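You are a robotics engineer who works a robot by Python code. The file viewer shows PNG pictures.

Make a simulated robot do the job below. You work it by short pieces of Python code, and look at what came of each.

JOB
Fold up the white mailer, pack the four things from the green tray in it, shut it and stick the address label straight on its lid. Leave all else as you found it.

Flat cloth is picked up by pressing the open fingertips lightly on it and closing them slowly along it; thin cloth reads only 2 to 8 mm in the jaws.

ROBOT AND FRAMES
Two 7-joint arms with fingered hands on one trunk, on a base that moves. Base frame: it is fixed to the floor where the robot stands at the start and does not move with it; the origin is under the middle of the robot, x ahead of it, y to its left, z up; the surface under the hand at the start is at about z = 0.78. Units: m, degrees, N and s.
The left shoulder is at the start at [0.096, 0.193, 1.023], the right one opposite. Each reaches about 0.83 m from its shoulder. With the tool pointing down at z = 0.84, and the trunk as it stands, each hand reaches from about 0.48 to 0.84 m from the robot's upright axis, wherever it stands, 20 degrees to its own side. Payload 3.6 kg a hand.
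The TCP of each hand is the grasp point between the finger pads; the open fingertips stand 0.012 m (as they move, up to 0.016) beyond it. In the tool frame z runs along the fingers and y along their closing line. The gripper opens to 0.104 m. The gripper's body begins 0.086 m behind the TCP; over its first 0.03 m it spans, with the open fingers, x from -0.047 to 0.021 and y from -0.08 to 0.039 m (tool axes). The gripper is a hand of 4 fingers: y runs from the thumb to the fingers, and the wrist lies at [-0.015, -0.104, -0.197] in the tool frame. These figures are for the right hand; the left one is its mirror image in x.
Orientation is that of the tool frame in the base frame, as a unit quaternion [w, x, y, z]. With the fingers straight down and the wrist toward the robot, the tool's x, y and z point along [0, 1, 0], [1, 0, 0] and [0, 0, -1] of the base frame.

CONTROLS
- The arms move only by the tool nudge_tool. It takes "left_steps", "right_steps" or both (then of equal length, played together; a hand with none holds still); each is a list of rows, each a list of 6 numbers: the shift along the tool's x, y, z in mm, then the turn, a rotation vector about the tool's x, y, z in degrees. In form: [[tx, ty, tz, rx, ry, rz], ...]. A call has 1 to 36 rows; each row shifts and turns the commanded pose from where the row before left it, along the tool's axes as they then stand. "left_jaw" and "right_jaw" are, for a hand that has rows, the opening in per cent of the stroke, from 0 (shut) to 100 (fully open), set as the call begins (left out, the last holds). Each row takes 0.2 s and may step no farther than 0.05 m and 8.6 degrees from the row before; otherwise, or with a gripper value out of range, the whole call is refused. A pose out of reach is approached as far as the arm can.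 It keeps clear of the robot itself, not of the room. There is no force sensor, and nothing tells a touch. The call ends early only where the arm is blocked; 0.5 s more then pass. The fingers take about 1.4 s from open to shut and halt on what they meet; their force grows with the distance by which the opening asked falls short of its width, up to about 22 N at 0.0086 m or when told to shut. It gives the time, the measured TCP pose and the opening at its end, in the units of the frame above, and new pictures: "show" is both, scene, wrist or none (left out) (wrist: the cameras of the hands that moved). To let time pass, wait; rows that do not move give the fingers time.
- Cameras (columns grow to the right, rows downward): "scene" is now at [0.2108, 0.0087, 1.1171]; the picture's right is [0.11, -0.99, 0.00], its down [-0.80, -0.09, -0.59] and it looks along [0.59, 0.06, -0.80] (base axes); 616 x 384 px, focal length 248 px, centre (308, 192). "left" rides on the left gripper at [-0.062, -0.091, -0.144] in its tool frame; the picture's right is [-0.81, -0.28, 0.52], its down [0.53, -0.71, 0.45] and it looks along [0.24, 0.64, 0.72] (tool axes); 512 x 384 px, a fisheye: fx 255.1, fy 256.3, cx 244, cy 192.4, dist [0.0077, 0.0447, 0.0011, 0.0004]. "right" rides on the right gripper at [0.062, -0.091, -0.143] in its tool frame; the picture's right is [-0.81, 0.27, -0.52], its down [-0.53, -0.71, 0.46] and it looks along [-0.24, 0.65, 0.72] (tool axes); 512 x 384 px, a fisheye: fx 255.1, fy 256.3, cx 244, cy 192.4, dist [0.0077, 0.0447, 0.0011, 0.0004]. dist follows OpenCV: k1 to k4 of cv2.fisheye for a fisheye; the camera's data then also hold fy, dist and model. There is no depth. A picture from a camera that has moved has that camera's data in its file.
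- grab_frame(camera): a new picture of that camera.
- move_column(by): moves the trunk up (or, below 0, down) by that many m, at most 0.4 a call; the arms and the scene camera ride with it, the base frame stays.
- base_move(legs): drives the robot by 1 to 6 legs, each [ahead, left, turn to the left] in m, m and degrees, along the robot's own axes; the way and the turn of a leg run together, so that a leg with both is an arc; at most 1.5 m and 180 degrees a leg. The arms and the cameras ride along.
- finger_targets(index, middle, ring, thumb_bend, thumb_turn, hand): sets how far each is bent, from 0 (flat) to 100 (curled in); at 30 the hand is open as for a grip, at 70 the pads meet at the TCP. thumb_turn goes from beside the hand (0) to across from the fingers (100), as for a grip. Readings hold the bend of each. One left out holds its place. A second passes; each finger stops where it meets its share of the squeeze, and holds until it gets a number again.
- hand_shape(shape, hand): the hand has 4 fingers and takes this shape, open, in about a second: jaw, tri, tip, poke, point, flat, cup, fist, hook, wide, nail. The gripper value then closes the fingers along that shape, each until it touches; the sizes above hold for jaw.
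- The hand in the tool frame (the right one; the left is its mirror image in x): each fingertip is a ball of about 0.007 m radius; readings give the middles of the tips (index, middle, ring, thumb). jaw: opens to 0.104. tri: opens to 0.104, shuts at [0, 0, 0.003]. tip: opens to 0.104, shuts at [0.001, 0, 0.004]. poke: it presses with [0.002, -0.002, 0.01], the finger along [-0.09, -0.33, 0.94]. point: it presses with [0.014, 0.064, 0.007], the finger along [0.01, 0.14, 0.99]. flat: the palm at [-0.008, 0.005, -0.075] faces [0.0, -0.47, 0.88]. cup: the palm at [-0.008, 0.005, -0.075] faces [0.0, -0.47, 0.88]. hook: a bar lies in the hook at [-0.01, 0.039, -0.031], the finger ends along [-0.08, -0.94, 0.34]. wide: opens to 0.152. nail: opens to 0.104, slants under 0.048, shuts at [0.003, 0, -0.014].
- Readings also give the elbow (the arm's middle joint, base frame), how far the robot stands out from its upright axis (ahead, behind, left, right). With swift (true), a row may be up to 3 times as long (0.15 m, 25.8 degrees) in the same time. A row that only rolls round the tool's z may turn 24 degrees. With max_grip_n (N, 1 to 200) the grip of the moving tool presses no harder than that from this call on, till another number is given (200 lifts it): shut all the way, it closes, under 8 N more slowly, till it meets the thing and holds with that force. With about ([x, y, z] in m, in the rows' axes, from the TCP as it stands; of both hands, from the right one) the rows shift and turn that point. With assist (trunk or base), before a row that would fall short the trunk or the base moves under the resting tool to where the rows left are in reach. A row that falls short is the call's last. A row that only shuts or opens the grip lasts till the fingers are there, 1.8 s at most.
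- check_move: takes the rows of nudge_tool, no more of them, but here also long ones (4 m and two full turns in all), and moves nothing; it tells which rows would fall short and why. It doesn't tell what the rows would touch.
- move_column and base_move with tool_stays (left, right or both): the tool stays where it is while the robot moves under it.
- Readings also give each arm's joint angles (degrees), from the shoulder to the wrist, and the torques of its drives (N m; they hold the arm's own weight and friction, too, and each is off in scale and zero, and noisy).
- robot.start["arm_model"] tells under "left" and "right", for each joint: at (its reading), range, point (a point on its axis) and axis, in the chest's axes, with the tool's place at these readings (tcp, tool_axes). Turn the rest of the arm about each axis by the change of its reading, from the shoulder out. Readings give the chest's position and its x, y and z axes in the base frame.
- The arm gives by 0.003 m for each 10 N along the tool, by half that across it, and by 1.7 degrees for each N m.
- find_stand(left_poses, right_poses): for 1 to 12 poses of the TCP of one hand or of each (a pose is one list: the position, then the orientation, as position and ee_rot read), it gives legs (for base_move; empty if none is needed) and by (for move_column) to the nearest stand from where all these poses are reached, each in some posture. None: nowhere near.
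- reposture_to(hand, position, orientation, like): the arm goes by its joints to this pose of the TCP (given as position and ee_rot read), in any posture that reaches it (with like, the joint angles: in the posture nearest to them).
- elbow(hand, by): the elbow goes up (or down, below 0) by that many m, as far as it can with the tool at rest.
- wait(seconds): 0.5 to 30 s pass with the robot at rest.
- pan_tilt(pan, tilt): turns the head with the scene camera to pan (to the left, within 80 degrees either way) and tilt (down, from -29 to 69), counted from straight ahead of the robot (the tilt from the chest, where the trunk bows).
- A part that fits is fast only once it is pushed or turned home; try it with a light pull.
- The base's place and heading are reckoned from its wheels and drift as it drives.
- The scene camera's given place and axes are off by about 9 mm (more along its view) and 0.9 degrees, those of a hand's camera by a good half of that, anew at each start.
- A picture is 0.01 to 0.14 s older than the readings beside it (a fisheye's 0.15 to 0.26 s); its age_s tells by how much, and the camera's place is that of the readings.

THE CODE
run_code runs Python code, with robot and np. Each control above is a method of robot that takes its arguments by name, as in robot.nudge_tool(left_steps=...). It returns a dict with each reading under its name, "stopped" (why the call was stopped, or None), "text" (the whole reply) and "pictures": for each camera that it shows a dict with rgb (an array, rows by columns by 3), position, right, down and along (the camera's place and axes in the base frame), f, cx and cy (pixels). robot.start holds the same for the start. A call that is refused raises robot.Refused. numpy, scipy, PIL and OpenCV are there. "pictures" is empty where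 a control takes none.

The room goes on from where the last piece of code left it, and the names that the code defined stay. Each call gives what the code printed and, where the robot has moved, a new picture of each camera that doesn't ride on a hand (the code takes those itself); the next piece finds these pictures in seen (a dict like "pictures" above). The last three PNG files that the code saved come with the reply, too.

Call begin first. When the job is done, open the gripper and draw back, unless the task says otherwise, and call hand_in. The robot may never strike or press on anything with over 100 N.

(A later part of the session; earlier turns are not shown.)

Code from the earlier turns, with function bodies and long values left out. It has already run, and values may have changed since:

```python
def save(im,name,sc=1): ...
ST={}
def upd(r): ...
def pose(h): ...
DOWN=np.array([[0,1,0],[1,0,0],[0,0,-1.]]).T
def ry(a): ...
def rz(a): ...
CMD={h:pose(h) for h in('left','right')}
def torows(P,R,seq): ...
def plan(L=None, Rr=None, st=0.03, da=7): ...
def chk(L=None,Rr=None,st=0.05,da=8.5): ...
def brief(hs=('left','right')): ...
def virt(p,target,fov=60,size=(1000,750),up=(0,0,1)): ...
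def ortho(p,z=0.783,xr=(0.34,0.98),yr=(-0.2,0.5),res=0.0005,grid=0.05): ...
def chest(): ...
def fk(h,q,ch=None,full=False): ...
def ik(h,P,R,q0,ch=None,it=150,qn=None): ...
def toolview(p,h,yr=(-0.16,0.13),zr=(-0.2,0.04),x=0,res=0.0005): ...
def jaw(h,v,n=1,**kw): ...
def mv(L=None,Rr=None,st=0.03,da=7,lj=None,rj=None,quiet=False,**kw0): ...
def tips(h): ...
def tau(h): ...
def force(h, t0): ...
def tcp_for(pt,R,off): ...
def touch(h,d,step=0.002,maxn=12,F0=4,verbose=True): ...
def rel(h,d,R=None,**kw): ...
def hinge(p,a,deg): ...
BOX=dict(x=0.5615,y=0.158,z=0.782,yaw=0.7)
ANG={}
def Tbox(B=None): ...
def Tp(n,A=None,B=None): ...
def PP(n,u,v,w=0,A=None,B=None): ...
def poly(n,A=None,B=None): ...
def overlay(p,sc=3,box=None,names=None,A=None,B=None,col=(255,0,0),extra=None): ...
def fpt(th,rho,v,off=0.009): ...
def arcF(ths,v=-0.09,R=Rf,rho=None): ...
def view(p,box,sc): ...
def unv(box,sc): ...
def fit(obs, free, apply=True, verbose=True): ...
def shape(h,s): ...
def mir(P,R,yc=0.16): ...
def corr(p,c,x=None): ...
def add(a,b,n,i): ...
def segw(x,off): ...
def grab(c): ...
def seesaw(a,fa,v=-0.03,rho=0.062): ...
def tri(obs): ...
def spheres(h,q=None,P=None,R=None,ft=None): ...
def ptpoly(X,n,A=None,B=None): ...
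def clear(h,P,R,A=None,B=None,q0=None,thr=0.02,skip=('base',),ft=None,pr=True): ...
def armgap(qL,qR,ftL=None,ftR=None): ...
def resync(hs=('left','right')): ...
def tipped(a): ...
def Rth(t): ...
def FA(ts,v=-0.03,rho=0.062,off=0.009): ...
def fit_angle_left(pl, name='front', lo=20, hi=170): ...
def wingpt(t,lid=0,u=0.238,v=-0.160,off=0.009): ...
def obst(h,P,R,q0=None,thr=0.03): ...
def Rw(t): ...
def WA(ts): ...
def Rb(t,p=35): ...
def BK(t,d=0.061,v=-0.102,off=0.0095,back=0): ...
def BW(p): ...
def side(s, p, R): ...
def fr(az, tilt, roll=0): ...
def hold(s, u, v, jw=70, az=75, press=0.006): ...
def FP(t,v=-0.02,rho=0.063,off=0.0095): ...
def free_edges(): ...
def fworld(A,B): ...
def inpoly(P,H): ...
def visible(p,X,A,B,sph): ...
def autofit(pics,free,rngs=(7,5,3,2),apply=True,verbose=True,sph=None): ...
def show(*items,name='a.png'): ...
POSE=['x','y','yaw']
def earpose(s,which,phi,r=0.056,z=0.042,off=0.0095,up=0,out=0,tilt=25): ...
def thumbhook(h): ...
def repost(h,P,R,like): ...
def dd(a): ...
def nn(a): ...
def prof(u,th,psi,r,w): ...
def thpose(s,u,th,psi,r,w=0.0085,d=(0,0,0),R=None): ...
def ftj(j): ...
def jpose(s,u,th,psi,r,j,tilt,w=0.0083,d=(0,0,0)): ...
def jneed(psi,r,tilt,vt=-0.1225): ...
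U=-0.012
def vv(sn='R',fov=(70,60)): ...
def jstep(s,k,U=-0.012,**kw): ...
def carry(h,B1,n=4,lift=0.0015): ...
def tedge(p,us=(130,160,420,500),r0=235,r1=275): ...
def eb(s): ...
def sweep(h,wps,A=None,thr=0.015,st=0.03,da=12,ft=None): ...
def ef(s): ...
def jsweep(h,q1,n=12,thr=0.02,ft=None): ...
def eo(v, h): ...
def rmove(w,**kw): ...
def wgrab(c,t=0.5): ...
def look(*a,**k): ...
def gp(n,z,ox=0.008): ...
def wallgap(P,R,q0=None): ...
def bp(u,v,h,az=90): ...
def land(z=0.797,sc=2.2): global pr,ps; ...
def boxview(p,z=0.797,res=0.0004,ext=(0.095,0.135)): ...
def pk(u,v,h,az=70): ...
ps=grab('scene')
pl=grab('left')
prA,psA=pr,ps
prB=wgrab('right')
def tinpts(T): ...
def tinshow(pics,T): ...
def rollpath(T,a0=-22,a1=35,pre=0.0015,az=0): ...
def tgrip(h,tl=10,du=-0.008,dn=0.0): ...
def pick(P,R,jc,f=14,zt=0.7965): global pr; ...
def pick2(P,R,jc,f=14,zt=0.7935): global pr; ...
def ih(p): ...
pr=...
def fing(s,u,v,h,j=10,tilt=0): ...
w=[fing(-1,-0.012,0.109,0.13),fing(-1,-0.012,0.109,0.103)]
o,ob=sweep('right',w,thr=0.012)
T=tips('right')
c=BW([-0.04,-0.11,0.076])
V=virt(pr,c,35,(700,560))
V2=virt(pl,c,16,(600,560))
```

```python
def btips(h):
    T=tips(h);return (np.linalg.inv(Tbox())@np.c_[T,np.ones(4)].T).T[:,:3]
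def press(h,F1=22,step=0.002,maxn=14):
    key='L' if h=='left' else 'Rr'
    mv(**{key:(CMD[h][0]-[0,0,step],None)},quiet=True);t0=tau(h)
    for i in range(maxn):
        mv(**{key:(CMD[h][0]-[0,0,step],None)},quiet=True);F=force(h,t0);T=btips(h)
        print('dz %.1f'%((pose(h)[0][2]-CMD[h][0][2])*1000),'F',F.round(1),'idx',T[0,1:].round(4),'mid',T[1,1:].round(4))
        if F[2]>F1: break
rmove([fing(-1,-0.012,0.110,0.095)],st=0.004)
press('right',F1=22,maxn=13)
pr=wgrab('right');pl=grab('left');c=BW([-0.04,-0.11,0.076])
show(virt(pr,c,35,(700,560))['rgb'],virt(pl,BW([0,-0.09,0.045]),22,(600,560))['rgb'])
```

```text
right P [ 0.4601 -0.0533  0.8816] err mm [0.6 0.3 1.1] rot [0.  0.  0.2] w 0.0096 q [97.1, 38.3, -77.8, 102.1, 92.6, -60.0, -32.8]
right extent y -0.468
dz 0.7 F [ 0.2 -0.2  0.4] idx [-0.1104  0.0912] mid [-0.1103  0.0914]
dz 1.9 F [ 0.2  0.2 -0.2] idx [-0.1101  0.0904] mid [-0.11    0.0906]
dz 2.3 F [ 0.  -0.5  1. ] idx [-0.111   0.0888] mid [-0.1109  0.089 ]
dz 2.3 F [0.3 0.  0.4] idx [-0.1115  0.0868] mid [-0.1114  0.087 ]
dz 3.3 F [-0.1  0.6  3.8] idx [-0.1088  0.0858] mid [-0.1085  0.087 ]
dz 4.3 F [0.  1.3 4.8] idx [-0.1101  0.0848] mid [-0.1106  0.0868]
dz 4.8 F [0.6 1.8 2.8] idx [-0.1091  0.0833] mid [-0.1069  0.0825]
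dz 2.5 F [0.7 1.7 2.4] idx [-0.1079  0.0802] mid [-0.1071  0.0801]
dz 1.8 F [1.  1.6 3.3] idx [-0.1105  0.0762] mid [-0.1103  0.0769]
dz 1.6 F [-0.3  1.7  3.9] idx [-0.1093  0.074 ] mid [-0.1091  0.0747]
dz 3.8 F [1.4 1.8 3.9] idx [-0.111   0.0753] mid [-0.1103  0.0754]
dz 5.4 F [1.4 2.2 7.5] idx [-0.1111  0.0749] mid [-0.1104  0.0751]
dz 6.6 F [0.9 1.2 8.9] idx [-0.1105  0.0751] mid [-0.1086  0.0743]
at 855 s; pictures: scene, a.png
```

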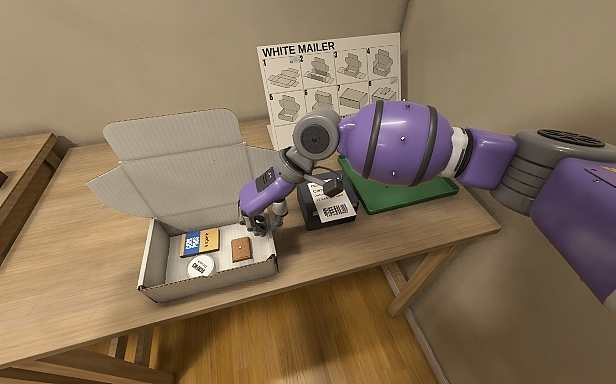

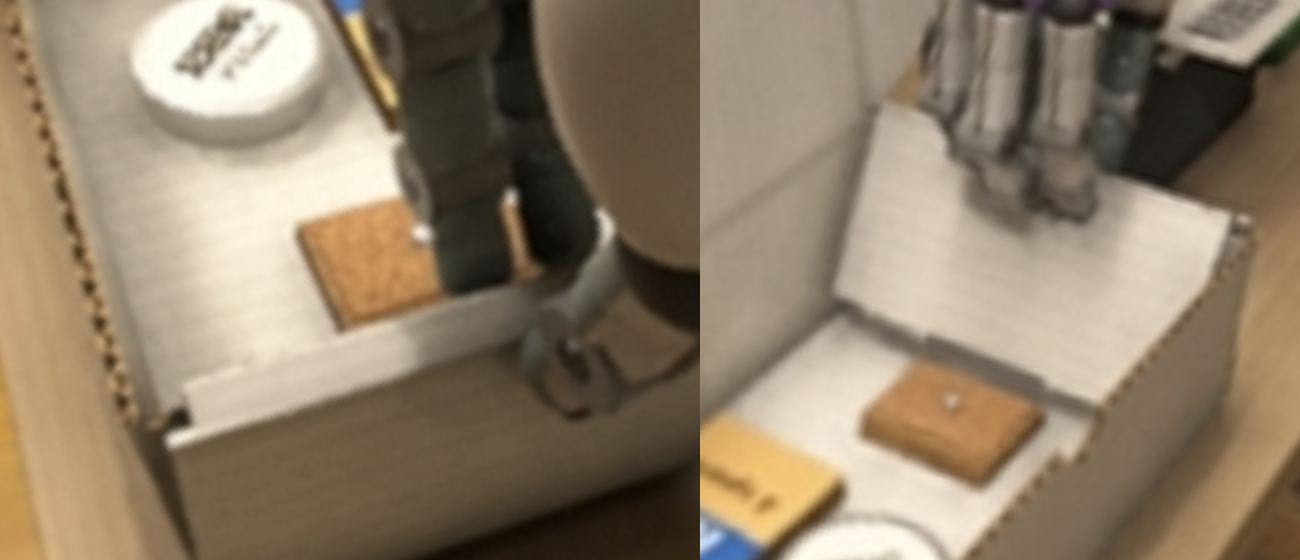

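```python
rel('right',[0,0.0,0.03],st=0.01,quiet=True);rel('right',[-0.01,-0.02,0.05],quiet=True)
shape('right','flat');upd(robot.wait(seconds=0.6));print(ST['right_fingertips'],ST['right_bend'])
BOX.update(y=BOX['y']-0.009,yaw=-2)
look(POSE+['sideR','topR','inR','front','lid'],'right',rngs=(12,9,6,4,2))
```

```text
[[0.0119, 0.0955, -0.0249], [-0.0116, 0.1065, -0.0198], [-0.0332, 0.0975, -0.0237], [0.0409, 0.055, -0.0459]] [0.0, 0.0, 0.0, 70.0, 0.0]
{'x': 0.4715, 'y': 0.0605, 'yaw': -0.7, 'sideR': 86.3, 'topR': 64.3, 'inR': 82.4, 'front': 87.9, 'lid': -4.0} n 443 med 0.44 inl 0.76 {'sideR': 25, 'topR': 9, 'inR': 82, 'front': 102, 'lid': 0}
at 859 s; pictures: scene, a.png
```

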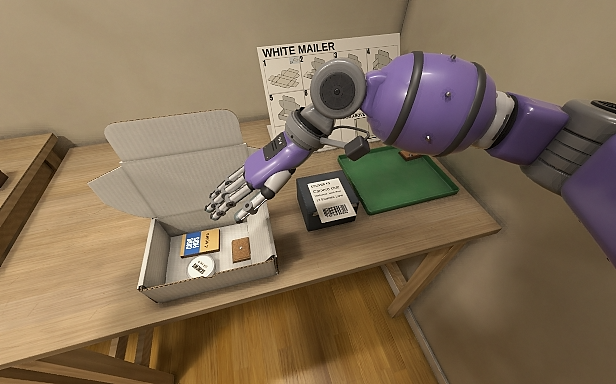

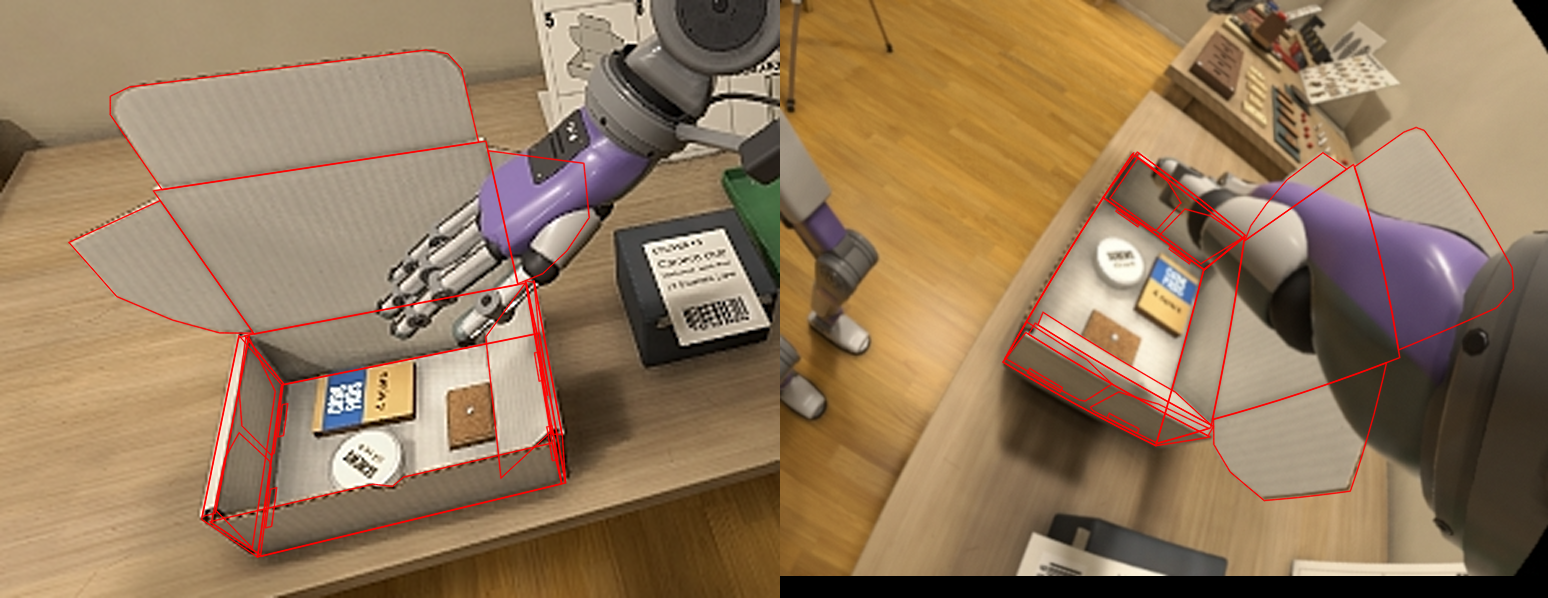

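```python
upd(robot.finger_targets(thumb_bend=25,hand='right'));upd(robot.wait(seconds=1.0));print(ST['right_fingertips'],ST['right_bend'])
FC=np.array([-0.011,0.0675,-0.0369])
def flatp(s,u,v,h,tilt=8):
    R=rz(90)@ry(-tilt)@DOWN
    return side(s,np.array([u,-v,h])-R@FC,R)
vin=-prof(0,ANG['sideR'],130,0,0)[1];print('inner hinge v',vin)
P,R=flatp(-1,-0.005,0.110,0.072)
print('tips at the lowest',(np.linalg.inv(Tbox())@np.c_[P+np.array(ST['right_fingertips'])@R.T,np.ones(4)].T).T[:,:3].round(3))
q,_=clear('right',P,R,thr=0.012,skip=('base','topR','inR','sideR','fearR','bearR'));print(obst('right',P,R,q),wallgap(P,R))
```

```text
[[0.0119, 0.0955, -0.0249], [-0.0108, 0.1064, -0.0189], [-0.0332, 0.0975, -0.0237], [0.108, -0.03, -0.0803]] [0.0, 0.0, 0.0, 34.0, 2.0]
inner hinge v 0.111765359020793
tips at the lowest [[-0.028 -0.081  0.064]
 [-0.005 -0.069  0.06 ]
 [ 0.017 -0.078  0.063]
 [-0.124 -0.213  0.101]]
right ik 0.0000 [ 83.  47. -75.  97. 102. -51. -56.] {}
{'palm-block': 21, 'thumb0-block': -3, 'thumb-block': 25} (np.float64(-0.497), array([ 83.,  47., -75.,  97., 102., -51., -56.]), np.float64(0.0))
at 862 s; pictures: scene
```

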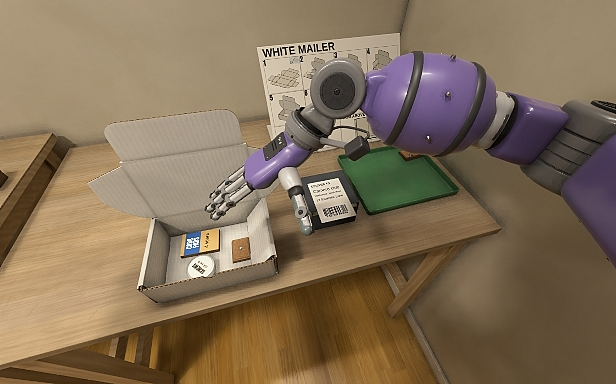

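```python
def fpress(s,F1=20,step=0.002,maxn=12):
    h='left' if s>0 else 'right';key='L' if s>0 else 'Rr'
    mv(**{key:(CMD[h][0]-[0,0,step],None)},quiet=True);t0=tau(h)
    for i in range(maxn):
        mv(**{key:(CMD[h][0]-[0,0,step],None)},quiet=True);F=force(h,t0);P,R=pose(h)
        c=np.linalg.inv(Tbox())@np.r_[P+R@(FC*[-s,1,1]),1]
        print('dz %.1f'%((P[2]-CMD[h][0][2])*1000),'F',F.round(1),'contact',c[1:3].round(4),ST[h+'_bend'],'mid tip',ST[h+'_fingertips'][1])
        if F[2]>F1: break
rmove([flatp(-1,-0.005,0.110,0.11),flatp(-1,-0.005,0.110,0.089)],st=0.012)
fpress(-1,F1=18,maxn=11)
look(['x','y','yaw']);c=BW([-0.02,-0.11,0.07])
show(virt(pr,c,45,(700,560))['rgb'],virt(pl,BW([0,-0.09,0.045]),22,(600,560))['rgb'],virt(ps,c,18,(500,560))['rgb'])
```

```text
right P [ 0.4531 -0.1124  0.8251] err mm [-0.2 -1.4  0.5] rot [0.  0.  0.2] w 0.1556 q [84.3, 48.2, -73.5, 99.2, 102.1, -52.5, -54.5]
right extent y -0.514
dz 1.5 F [ 0.3 -0.9  0.7] contact [-0.1098  0.0866] [0.0, 0.0, 0.0, 34.0, 3.0] mid tip [-0.0108, 0.1064, -0.0189]
dz 0.7 F [ 0.1 -0.4  0.6] contact [-0.1095  0.0838] [0.0, 0.0, 0.0, 34.0, 3.0] mid tip [-0.0108, 0.1064, -0.0189]
dz 1.7 F [ 0.9  0.1 -0.2] contact [-0.1122  0.0828] [0.0, 0.0, 0.0, 34.0, 3.0] mid tip [-0.0108, 0.1064, -0.0189]
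dz 1.5 F [0.1 0.1 0. ] contact [-0.1117  0.0806] [0.0, 0.0, 0.0, 34.0, 3.0] mid tip [-0.0108, 0.1064, -0.0189]
dz 2.4 F [ 0.1 -1.   1.1] contact [-0.1122  0.0795] [0.0, 0.0, 0.0, 34.0, 3.0] mid tip [-0.0108, 0.1064, -0.0189]
dz 0.6 F [ 0.3  0.  -0.6] contact [-0.1116  0.0757] [0.0, 0.0, 0.0, 34.0, 3.0] mid tip [-0.0108, 0.1064, -0.0189]
dz 1.4 F [-0.1  0.1 -0.1] contact [-0.1088  0.0745] [0.0, 0.0, 0.0, 34.0, 3.0] mid tip [-0.0108, 0.1064, -0.0189]
dz 1.6 F [0.3 0.2 0.3] contact [-0.1097  0.0727] [0.0, 0.0, 0.0, 34.0, 3.0] mid tip [-0.0108, 0.1064, -0.0189]
dz 1.1 F [ 0.6 -0.1  1.6] contact [-0.1091  0.0703] [0.0, 0.0, 0.0, 34.0, 3.0] mid tip [-0.0108, 0.1064, -0.0189]
dz 3.6 F [0.4 1.4 3.6] contact [-0.1111  0.0712] [0.0, 0.0, 0.0, 34.0, 3.0] mid tip [-0.0112, 0.1073, -0.0195]
dz 4.5 F [0.7 1.3 6.7] contact [-0.1111  0.0704] [0.0, 0.0, 0.0, 34.0, 3.0] mid tip [-0.0112, 0.1073, -0.0195]
{'x': 0.472, 'y': 0.0602, 'yaw': -0.3} n 441 med 0.54 inl 0.74 {}
at 871 s; pictures: scene, a.png
```

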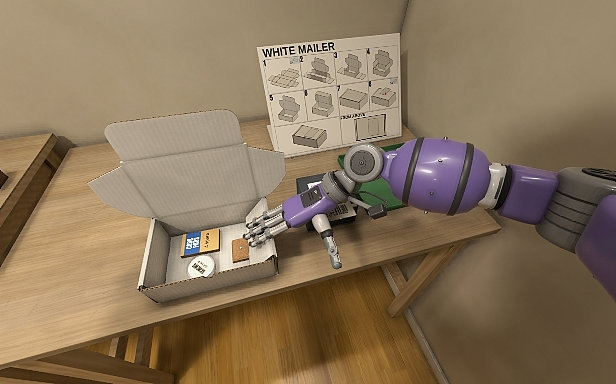

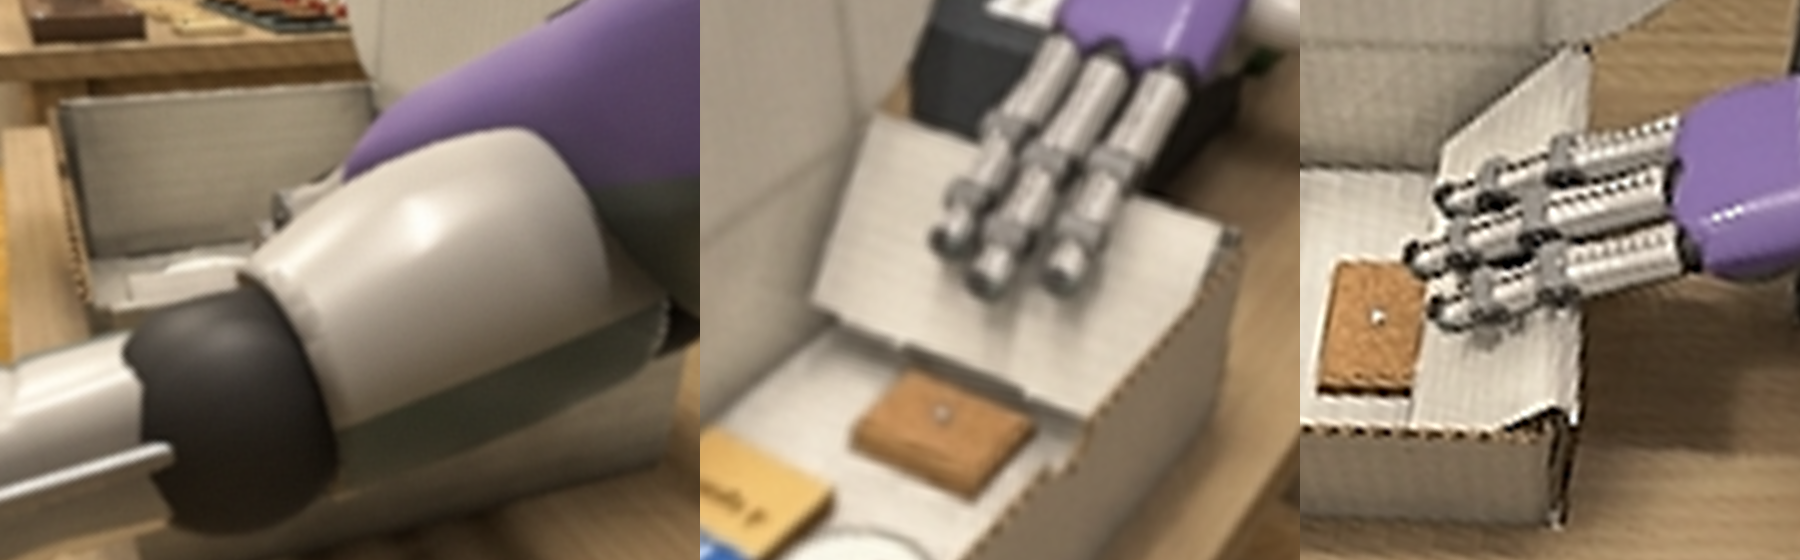

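```python
def fstep(s,n,step=0.002):
    h='left' if s>0 else 'right';key='L' if s>0 else 'Rr'
    for i in range(n):
        mv(**{key:(CMD[h][0]-[0,0,step],None)},quiet=True);P,R=pose(h);dz=(P[2]-CMD[h][0][2])*1000
        c=np.linalg.inv(Tbox())@np.r_[P+R@(FC*[-s,1,1]),1]
        print('dz %.1f'%dz,'dF',force(h,tF).round(1),'contact',c[1:3].round(4),'mid tip',ST[h+'_fingertips'][1])
        if dz>12.5 or c[2]<0.061: break
tF=tau('right');a=pl
fstep(-1,7)
look(['x','y','yaw'])
show(virt(a,BW([0,-0.09,0.045]),22,(600,560))['rgb'],virt(pl,BW([0,-0.09,0.045]),22,(600,560))['rgb'],virt(ps,BW([-0.02,-0.11,0.07]),18,(500,560))['rgb'])
```

```text
dz 5.8 dF [-1.  -0.6  1.5] contact [-0.1097  0.0699] mid tip [-0.0112, 0.1073, -0.0195]
dz 6.2 dF [-0.3 -0.1  4. ] contact [-0.1101  0.0686] mid tip [-0.0116, 0.1086, -0.0204]
dz 7.4 dF [0.1 0.5 6.2] contact [-0.1095  0.068 ] mid tip [-0.0116, 0.1086, -0.0204]
dz 10.1 dF [-0.1  2.9 11.7] contact [-0.1085  0.0691] mid tip [-0.0107, 0.1094, -0.0225]
dz 14.0 dF [-1.1  2.7 17.2] contact [-0.1086  0.0716] mid tip [-0.0107, 0.1072, -0.0198]
{'x': 0.474, 'y': 0.0576, 'yaw': -1.1} n 387 med 0.67 inl 0.65 {}
at 875 s; pictures: scene, a.png
```

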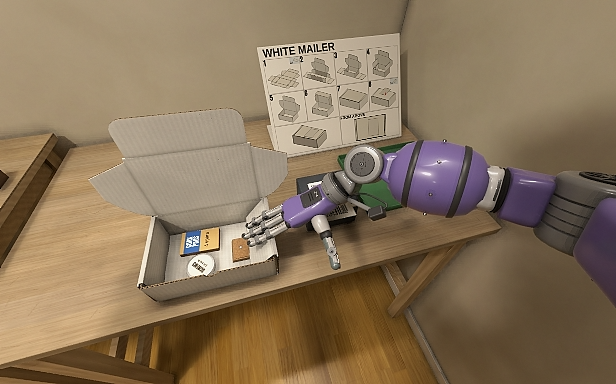

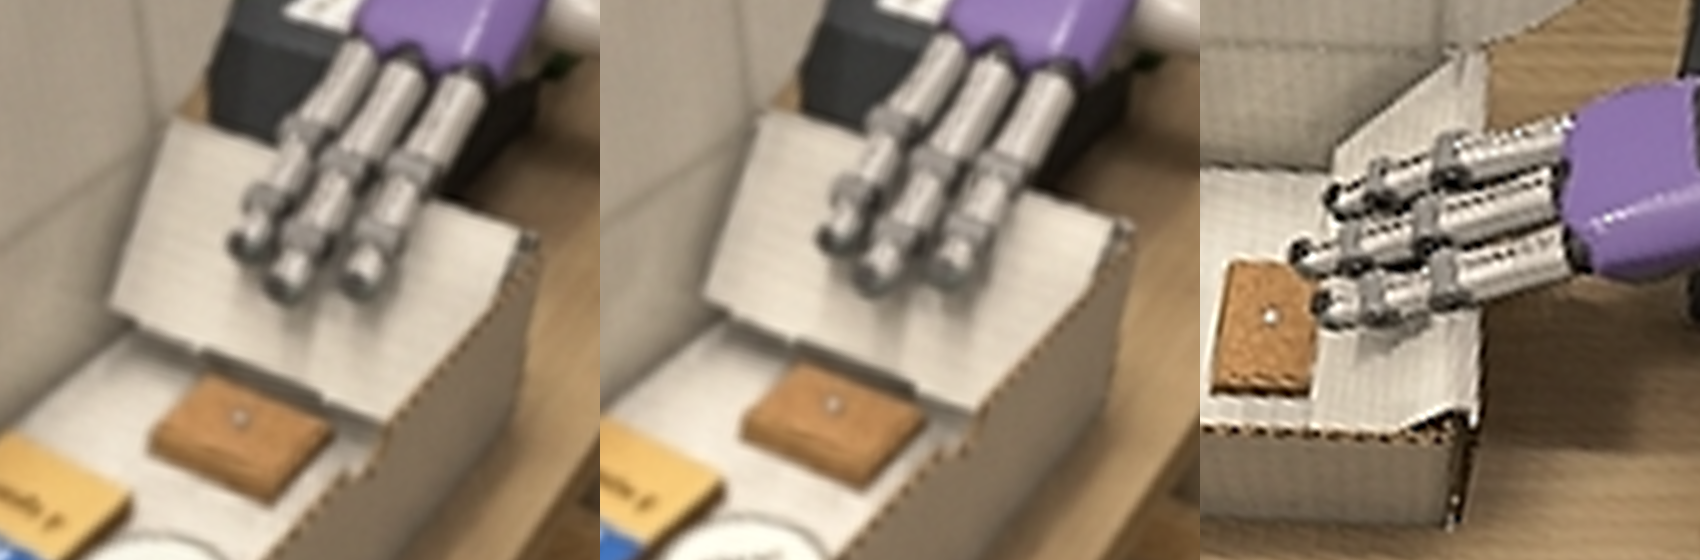

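```python
rel('right',[0,0,0.03],st=0.008,quiet=True);rel('right',[0,0.02,0.10],st=0.025,quiet=True)
shape('right','jaw');jaw('right',55)
look(POSE+['sideR','topR','inR','front','lid'],rngs=(9,6,4,2))
w=[jpose(-1,U,88,147,.052,55,0,d=(0,0.004,0.07)),jpose(-1,U,88,147,.054,55,0,d=(0,0.004,0.002))]
o,ob=sweep('right',w,thr=0.008)
for p in w: print(np.linalg.inv(Tbox())@np.r_[p[0],1])
rmove(w,st=0.015)
look(POSE+['sideR','inR']);print(btips('right').round(4))
c=BW([0,-0.09,0.04]);show(virt(pr,c,60,(600,500))['rgb'],virt(pl,c,22,(600,500))['rgb'])
```

```text
{'x': 0.4718, 'y': 0.0594, 'yaw': -0.8, 'sideR': 91.3, 'topR': -12.3, 'inR': 137.7, 'front': 88.0, 'lid': -4.0} n 444 med 0.34 inl 0.79 {'sideR': 25, 'topR': 6, 'inR': 70, 'front': 103, 'lid': 0}
sweep {'index-inR': -2, 'middle-inR': -2, 'ring-inR': -5} {} (341, 'index', 'index') [ 93.  36. -81.  98.  89. -54. -35.]
[-0.012  -0.104   0.1137  1.    ]
[-0.012  -0.1029  0.044   1.    ]
right P [ 0.4583 -0.0428  0.8284] err mm [0.  0.5 2.9] rot [ 0.2 -0.2  0.2] w 0.0575 q [92.1, 36.0, -80.5, 98.2, 88.9, -54.8, -35.6]
right extent y -0.456
{'x': 0.4717, 'y': 0.0596, 'yaw': -0.6, 'sideR': 91.9, 'inR': 145.6} n 403 med 0.38 inl 0.75 {'sideR': 25, 'inR': 44}
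[[-0.0181 -0.0667  0.0436]
 [-0.0011 -0.0667  0.0431]
 [ 0.0156 -0.0652  0.0468]
 [-0.0125 -0.1385  0.0442]]
at 883 s; pictures: scene, a.png
```

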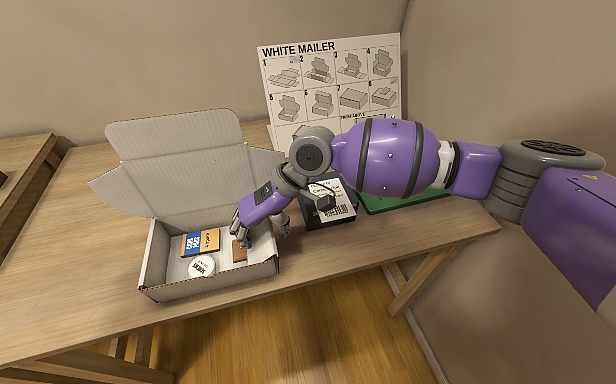

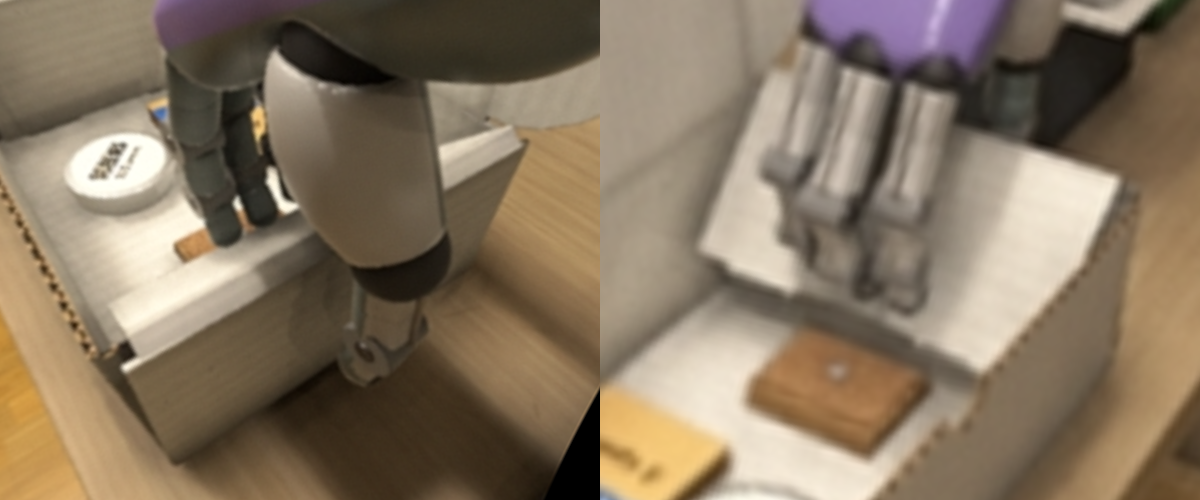

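```python
rmove([w[0],bp(-0.03,-0.13,0.14,70)],st=0.02)
Rv=Tbox()[:3,:3]@ry(-30)@DOWN
camR=np.array([0.062,-0.091,-0.143])
Pv=BW([-0.20,-0.108,0.185])-Rv@camR
wv=[(Pv+[0,0,0.02],Rv),(Pv,Rv)];print(Pv)
o,ob=sweep('right',wv)
if not o and all(v>10 for v in ob.values()): rmove(wv,st=0.03)
pr=wgrab('right');prX=pr
c=BW([-0.06,-0.105,0.06]);V=virt(pr,c,32,(750,650))
show(V['rgb'],overlay(V,1,names=['sideR','topR','inR','front','fearR']))
```

```text
right P [ 0.4408 -0.0713  0.9231] err mm [ 0.5 -1.2  1.6] rot [-0.2 -0.3  0.2] w 0.057 q [101.3, 46.4, -78.6, 117.9, 78.7, -57.4, 0.3]
right extent y -0.501
[ 0.4202 -0.1099  0.8882]
sweep {} {} (326, 'upper', 'cam') [ 108.   33. -124.  142.   -6. -108.  117.]
right hand would fall short: row 7, 8, 9 (row 7: joint 4 at its end (1 is at the shoulder); short by 0.006 m and 8.0 degrees; another posture of the arm reaches the last pose; with assist the robot looks for a place from which the rows are in reach)
right fingertips at the last pose, as now bent (base frame): [[0.451, -0.105, 0.903], [0.452, -0.122, 0.904], [0.451, -0.139, 0.908], [0.389, -0.111, 0.869]]
at 886 s; pictures: scene, a.png
```

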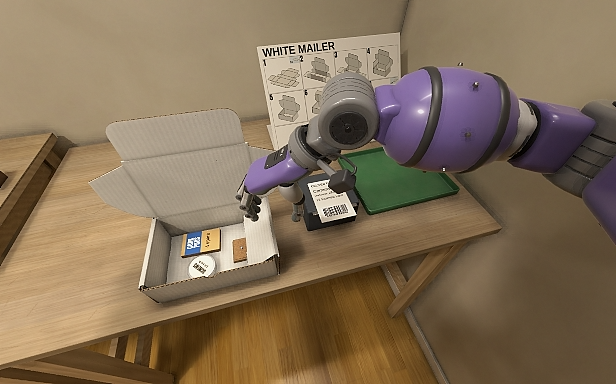

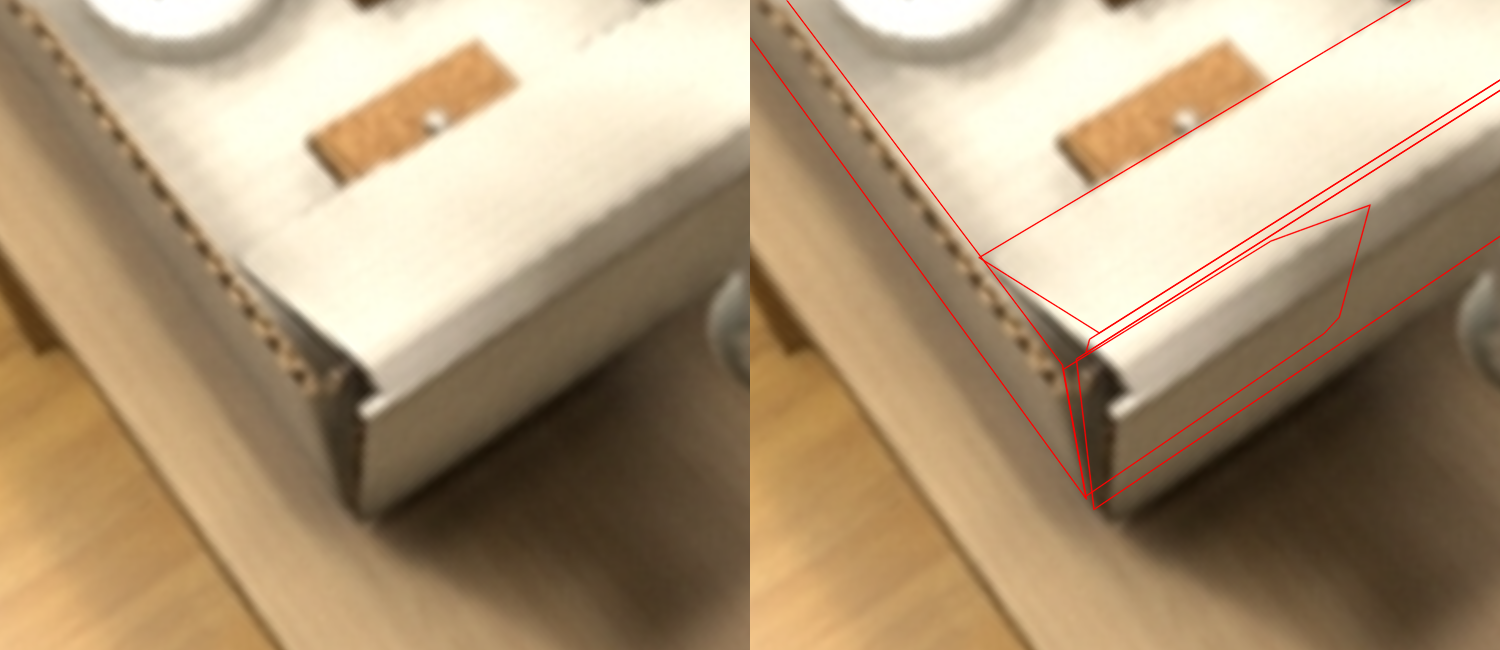

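```python
ANG.update(sideR=82,topR=65,inR=72)
look(POSE+['sideR','topR','inR','front'],rngs=(6,4,3,2))
V=virt(pr,c,32,(750,650));V2=virt(ps,BW([0,-0.1,0.06]),22,(650,650))
show(overlay(V,1,names=['sideR','topR','inR','front']),overlay(V2,1,names=['sideR','topR','inR','front']))
```

```text
{'x': 0.4717, 'y': 0.0587, 'yaw': -0.8, 'sideR': 82.7, 'topR': 64.3, 'inR': 72.9, 'front': 87.7} n 483 med 0.37 inl 0.8 {'sideR': 24, 'topR': 8, 'inR': 83, 'front': 100}
at 887 s; pictures: scene, a.png
```

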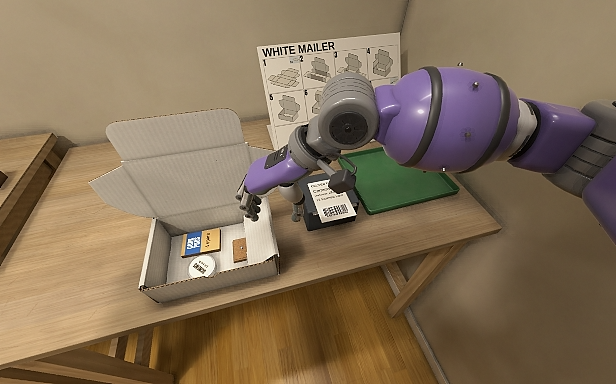

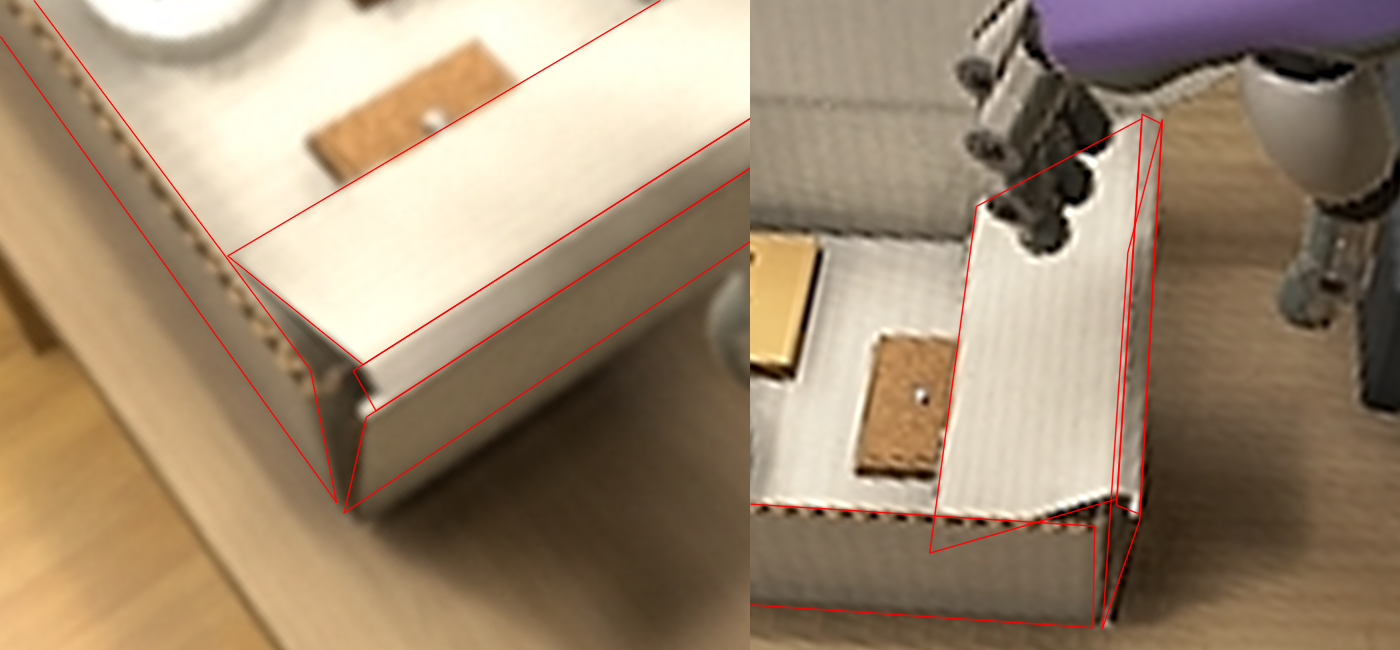

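```python
def wp_(s,v,h,tl=0): return side(s,[-0.012,-v,h],rz(90)@ry(-tl)@DOWN)
rmove([wp_(-1,0.100,0.125),wp_(-1,0.099,0.052)],st=0.015,rj=55)
for v,h,j in[(0.096,0.045,41),(0.099,0.035,30),(0.104,0.027,19),(0.109,0.023,7)]:
    mv(Rr=wp_(-1,v,h),st=0.003,rj=j,quiet=True);upd(robot.wait(seconds=0.5));T=btips('right');print(j,ST['right_width'],T[0].round(4),T[3].round(4),((pose('right')[0]-CMD['right'][0])*1000).round(1))
mv(Rr=wp_(-1,0.111,0.023),st=0.003,rj=0,quiet=True);upd(robot.wait(seconds=0.5));print(ST['right_width'],ST['right_fingertips'])
ANG.update(sideR=88.5,topR=85,inR=97)
look(POSE+['sideR','front'],rngs=(7,5,3,2))
c=BW([0,-0.1,0.04]);show(virt(pr,c,60,(600,500))['rgb'],virt(pl,c,22,(600,500))['rgb'],virt(ps,c,20,(500,500))['rgb'])
```

```text
right P [ 0.4554 -0.0417  0.8362] err mm [-2.9 -1.5  2.7] rot [-0.  -0.1 -0.1] w 0.057 q [93.8, 36.0, -81.6, 99.4, 88.9, -54.7, -33.5]
right extent y -0.455
41 0.0394 [-0.0208 -0.0704  0.0435] [-0.0144 -0.1256  0.0447] [-2.3 -0.5  2.6]
30 0.0322 [-0.0195 -0.0768  0.0329] [-0.0125 -0.125   0.0339] [-1.1 -1.1  1.3]
19 0.0162 [-0.0189 -0.0922  0.0234] [-0.0121 -0.1184  0.0257] [-0.2 -0.5  1.2]
7 0.0114 [-0.0199 -0.0961  0.0231] [-0.0132 -0.1159  0.0265] [-1.7  1.3  4.4]
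0.011 [[0.0094, 0.0103, 0.0039], [-0.0104, 0.012, 0.0018], [-0.0274, 0.0119, 0.0002], [0.001, -0.0075, 0.001]]
{'x': 0.4728, 'y': 0.0628, 'yaw': -0.7, 'sideR': 87.6, 'front': 87.5} n 412 med 0.49 inl 0.71 {'sideR': 28, 'front': 101}
at 898 s; pictures: scene, a.png
```

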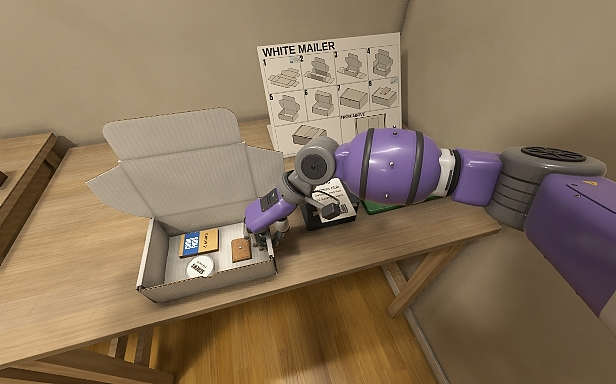

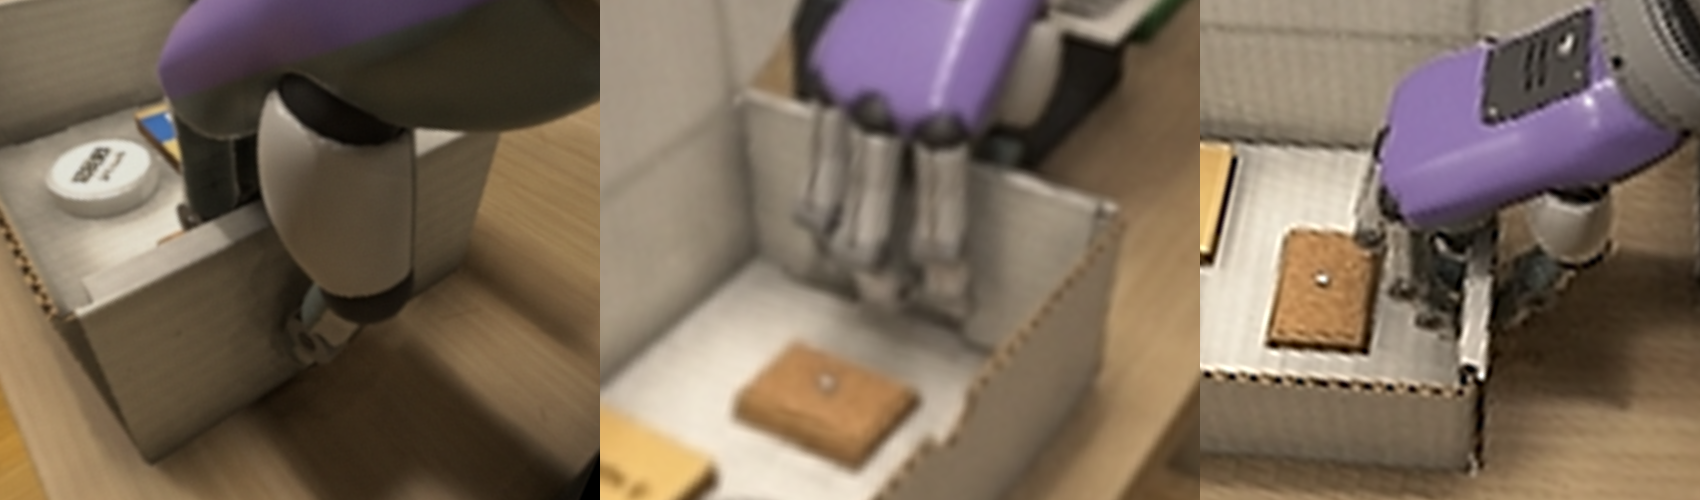

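```python
t0=tau('right')
for i in range(3):
    rel('right',[0,0,-0.002],quiet=True);print(force('right',t0).round(1),btips('right')[[0,3],1:].round(4).tolist(),ST['right_width'])
P=pose('right')[0];jaw('right',30);upd(robot.wait(seconds=0.5))
mv(Rr=[(P+[0,0,0.01],None),(P+[0,0,0.11],None)],st=0.015,quiet=True)
# right camera onto the right wall's inner face, then onto the left wall's
rmove([bp(-0.005,-0.03,0.115,-25)],st=0.03,rj=10);look(POSE+['front']);pA=pr
show(virt(pA,BW([-0.02,-0.108,0.03]),45,(800,650))['rgb'],virt(pA,BW([-0.02,0.108,0.03]),45,(800,650))['rgb'])
```

```text
[ 0.2 -1.2  5.2] [[-0.104, 0.0225], [-0.1218, 0.0254]] 0.011
[-0.6 -2.6  7.4] [[-0.1058, 0.0224], [-0.1231, 0.024]] 0.0109
[-0.3 -2.3  8.7] [[-0.1056, 0.0222], [-0.1242, 0.0242]] 0.0109
right P [0.4659 0.0302 0.8975] err mm [-1.5 -2.6  1. ] rot [-0.3  0.1  0. ] w 0.0105 q [101.5, 5.1, -86.9, 102.0, 40.1, -112.4, 112.8]
right extent y -0.295
{'x': 0.473, 'y': 0.0606, 'yaw': -0.8, 'front': 86.8} n 317 med 0.49 inl 0.78 {'front': 96}
at 908 s; pictures: scene, a.png
```

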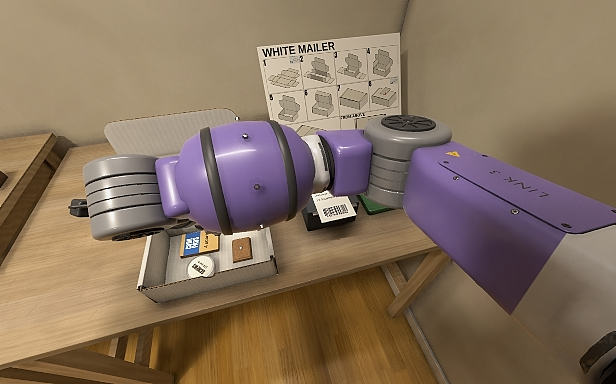

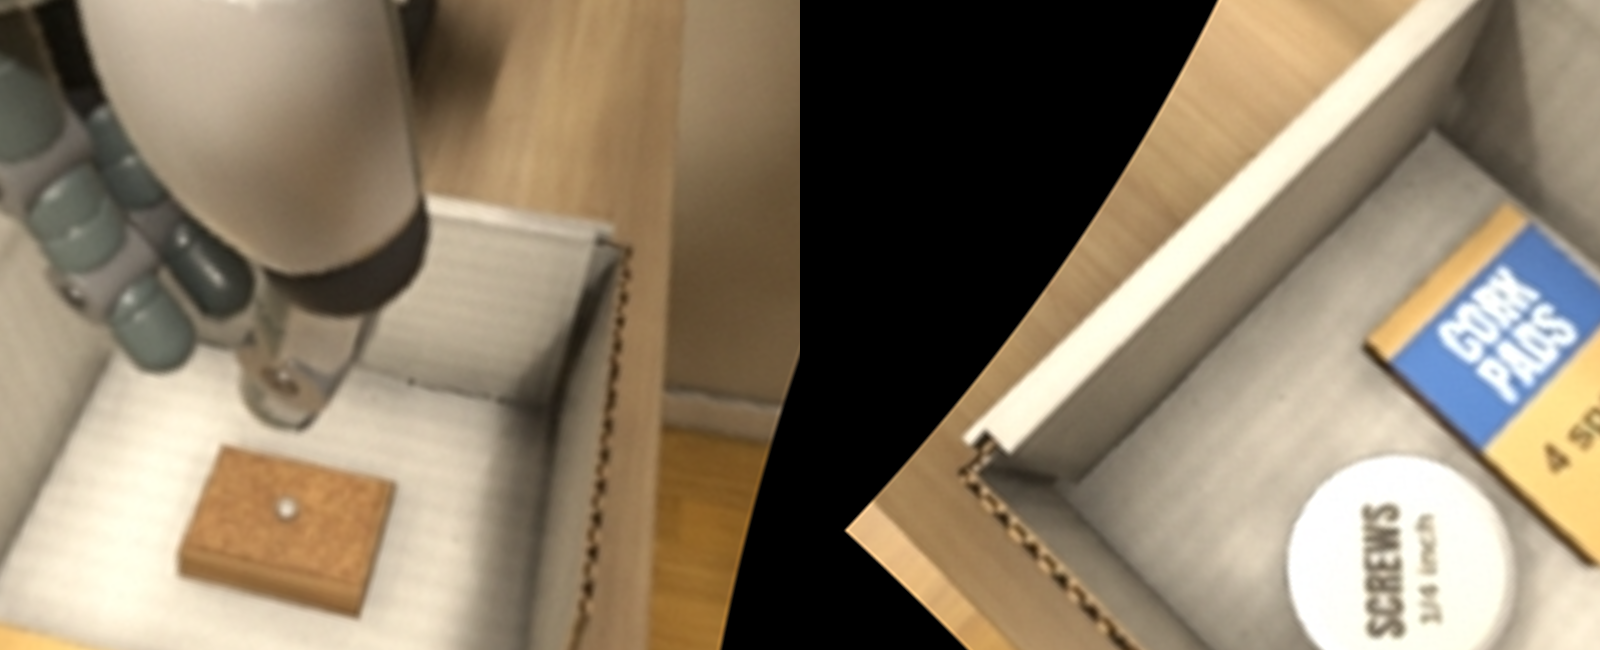

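```python
import time
ANG.update(sideR=88,topR=85,inR=95)
w=[bp(-0.02,-0.08,0.14,40),flatp(-1,-0.005,0.110,0.17,tilt=10)]
o,ob=sweep('right',w);rmove(w,st=0.03)
shape('right','flat');upd(robot.finger_targets(thumb_bend=25,hand='right'));upd(robot.wait(seconds=1.0));print(ST['right_fingertips'])
look(POSE+['sideR','front'])
rmove([flatp(-1,-0.005,0.109,0.10,tilt=10),flatp(-1,-0.005,0.109,0.075,tilt=10)],st=0.012)
tF=tau('right');fstep(-1,10)
look(['x','y','yaw'])
show(virt(pl,BW([0,-0.09,0.045]),22,(600,560))['rgb'],virt(ps,BW([-0.02,-0.11,0.07]),18,(500,560))['rgb'])
```

```text
sweep {} {} (188, 'index', 'cam') [103.  52. -86. 105. 114. -50. -52.]
right P [ 0.4532 -0.1098  0.9024] err mm [-1.6 -0.6 -1. ] rot [ 0.1 -0.1  0.2] w 0.0105 q [103.2, 52.6, -86.3, 105.1, 114.3, -49.3, -51.7]
right extent y -0.525
[[0.012, 0.0959, -0.0245], [-0.0112, 0.106, -0.0203], [-0.0329, 0.0968, -0.0219], [0.108, -0.0336, -0.0771]]
{'x': 0.4738, 'y': 0.0608, 'yaw': -0.6, 'sideR': 88.4, 'front': 86.8} n 383 med 0.48 inl 0.74 {'sideR': 26, 'front': 74}
right P [ 0.4542 -0.1082  0.8101] err mm [-1.8 -0.1  1.7] rot [0.2 0.  0. ] w 0.1548 q [92.8, 48.7, -88.3, 97.0, 112.9, -43.3, -62.0]
right extent y -0.509
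dz 4.0 dF [ 0.4 -0.4  0.9] contact [-0.11    0.0772] mid tip [-0.0112, 0.106, -0.0203]
dz 3.3 dF [0.3 0.4 2.1] contact [-0.1097  0.0748] mid tip [-0.0112, 0.106, -0.0203]
dz 2.5 dF [0.5 1.1 3.2] contact [-0.1095  0.0721] mid tip [-0.0112, 0.106, -0.0203]
dz 3.6 dF [0.6 0.9 5.8] contact [-0.1098  0.0713] mid tip [-0.0112, 0.106, -0.0203]
dz 4.0 dF [0.2 1.6 6.8] contact [-0.1106  0.0697] mid tip [-0.0112, 0.106, -0.0203]
dz 5.7 dF [0.5 2.4 8.3] contact [-0.1092  0.0698] mid tip [-0.0112, 0.106, -0.0203]
dz 6.9 dF [ 0.4  2.4 10.3] contact [-0.1084  0.0691] mid tip [-0.0112, 0.106, -0.0203]
dz 8.2 dF [ 0.3  2.4 12.1] contact [-0.1087  0.0688] mid tip [-0.0112, 0.106, -0.0203]
dz 9.1 dF [ 0.2  2.3 15. ] contact [-0.1075  0.0677] mid tip [-0.0112, 0.106, -0.0203]
dz 10.7 dF [ 0.9  3.6 15.8] contact [-0.1076  0.0678] mid tip [-0.0116, 0.1075, -0.0195]
{'x': 0.4742, 'y': 0.0607, 'yaw': -0.3} n 413 med 0.53 inl 0.72 {}
at 925 s; pictures: scene, a.png
```

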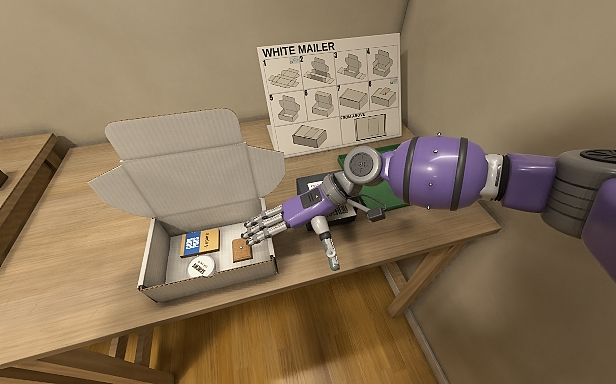

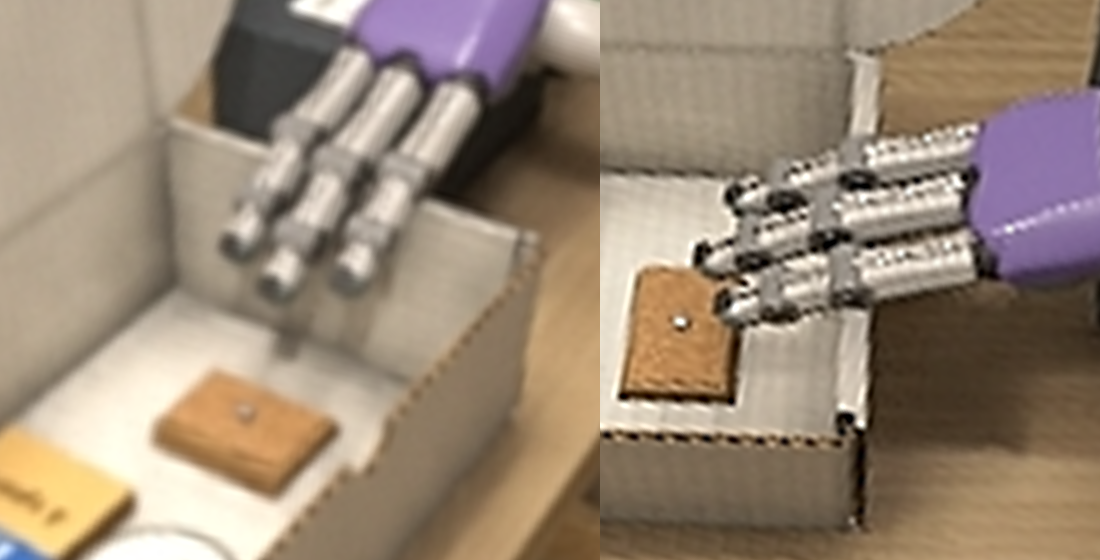

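```python
fstep(-1,2);upd(robot.wait(seconds=5))
rel('right',[0,0,0.03],st=0.008,quiet=True);rel('right',[0,0.02,0.08],st=0.025,quiet=True)
shape('right','poke')
def tabview():
    global pr
    w=[bp(-0.02,-0.06,0.14,30),bp(-0.005,-0.01,0.11,-15)]
    o,ob=sweep('right',w)
    if o: return None
    rmove(w,st=0.03);look(POSE+['front'])
    return virt(pr,BW([-0.035,-0.108,0.035]),30,(600,650))['rgb']
tv0=tabview()
upd(robot.wait(seconds=30));upd(robot.wait(seconds=30));pr=grab('right');tv1=virt(pr,BW([-0.035,-0.108,0.035]),30,(600,650))['rgb']
show(tv0,tv1,boxview(pr,z=0.792)[:,150:])
```

```text
dz 11.0 dF [ 0.8  4.4 20.3] contact [-0.1076  0.0664] mid tip [-0.0101, 0.1087, -0.0235]
dz 13.0 dF [ 0.4  3.7 23.1] contact [-0.1075  0.0666] mid tip [-0.0101, 0.1087, -0.0235]
sweep {} {} (160, 'index', 'cam') [ 105.    5.  -92.  102.   42. -103.  108.]
right P [0.4642 0.0498 0.8903] err mm [-5.  -0.9 -1.2] rot [-0.  -0.2 -0. ] w 0.0001 q [105.1, 5.2, -91.9, 102.5, 41.7, -103.4, 108.7]
right extent y -0.295
{'x': 0.4731, 'y': 0.0591, 'yaw': -0.7, 'front': 86.5} n 310 med 0.52 inl 0.74 {'front': 92}
at 1000 s; pictures: scene, a.png
```

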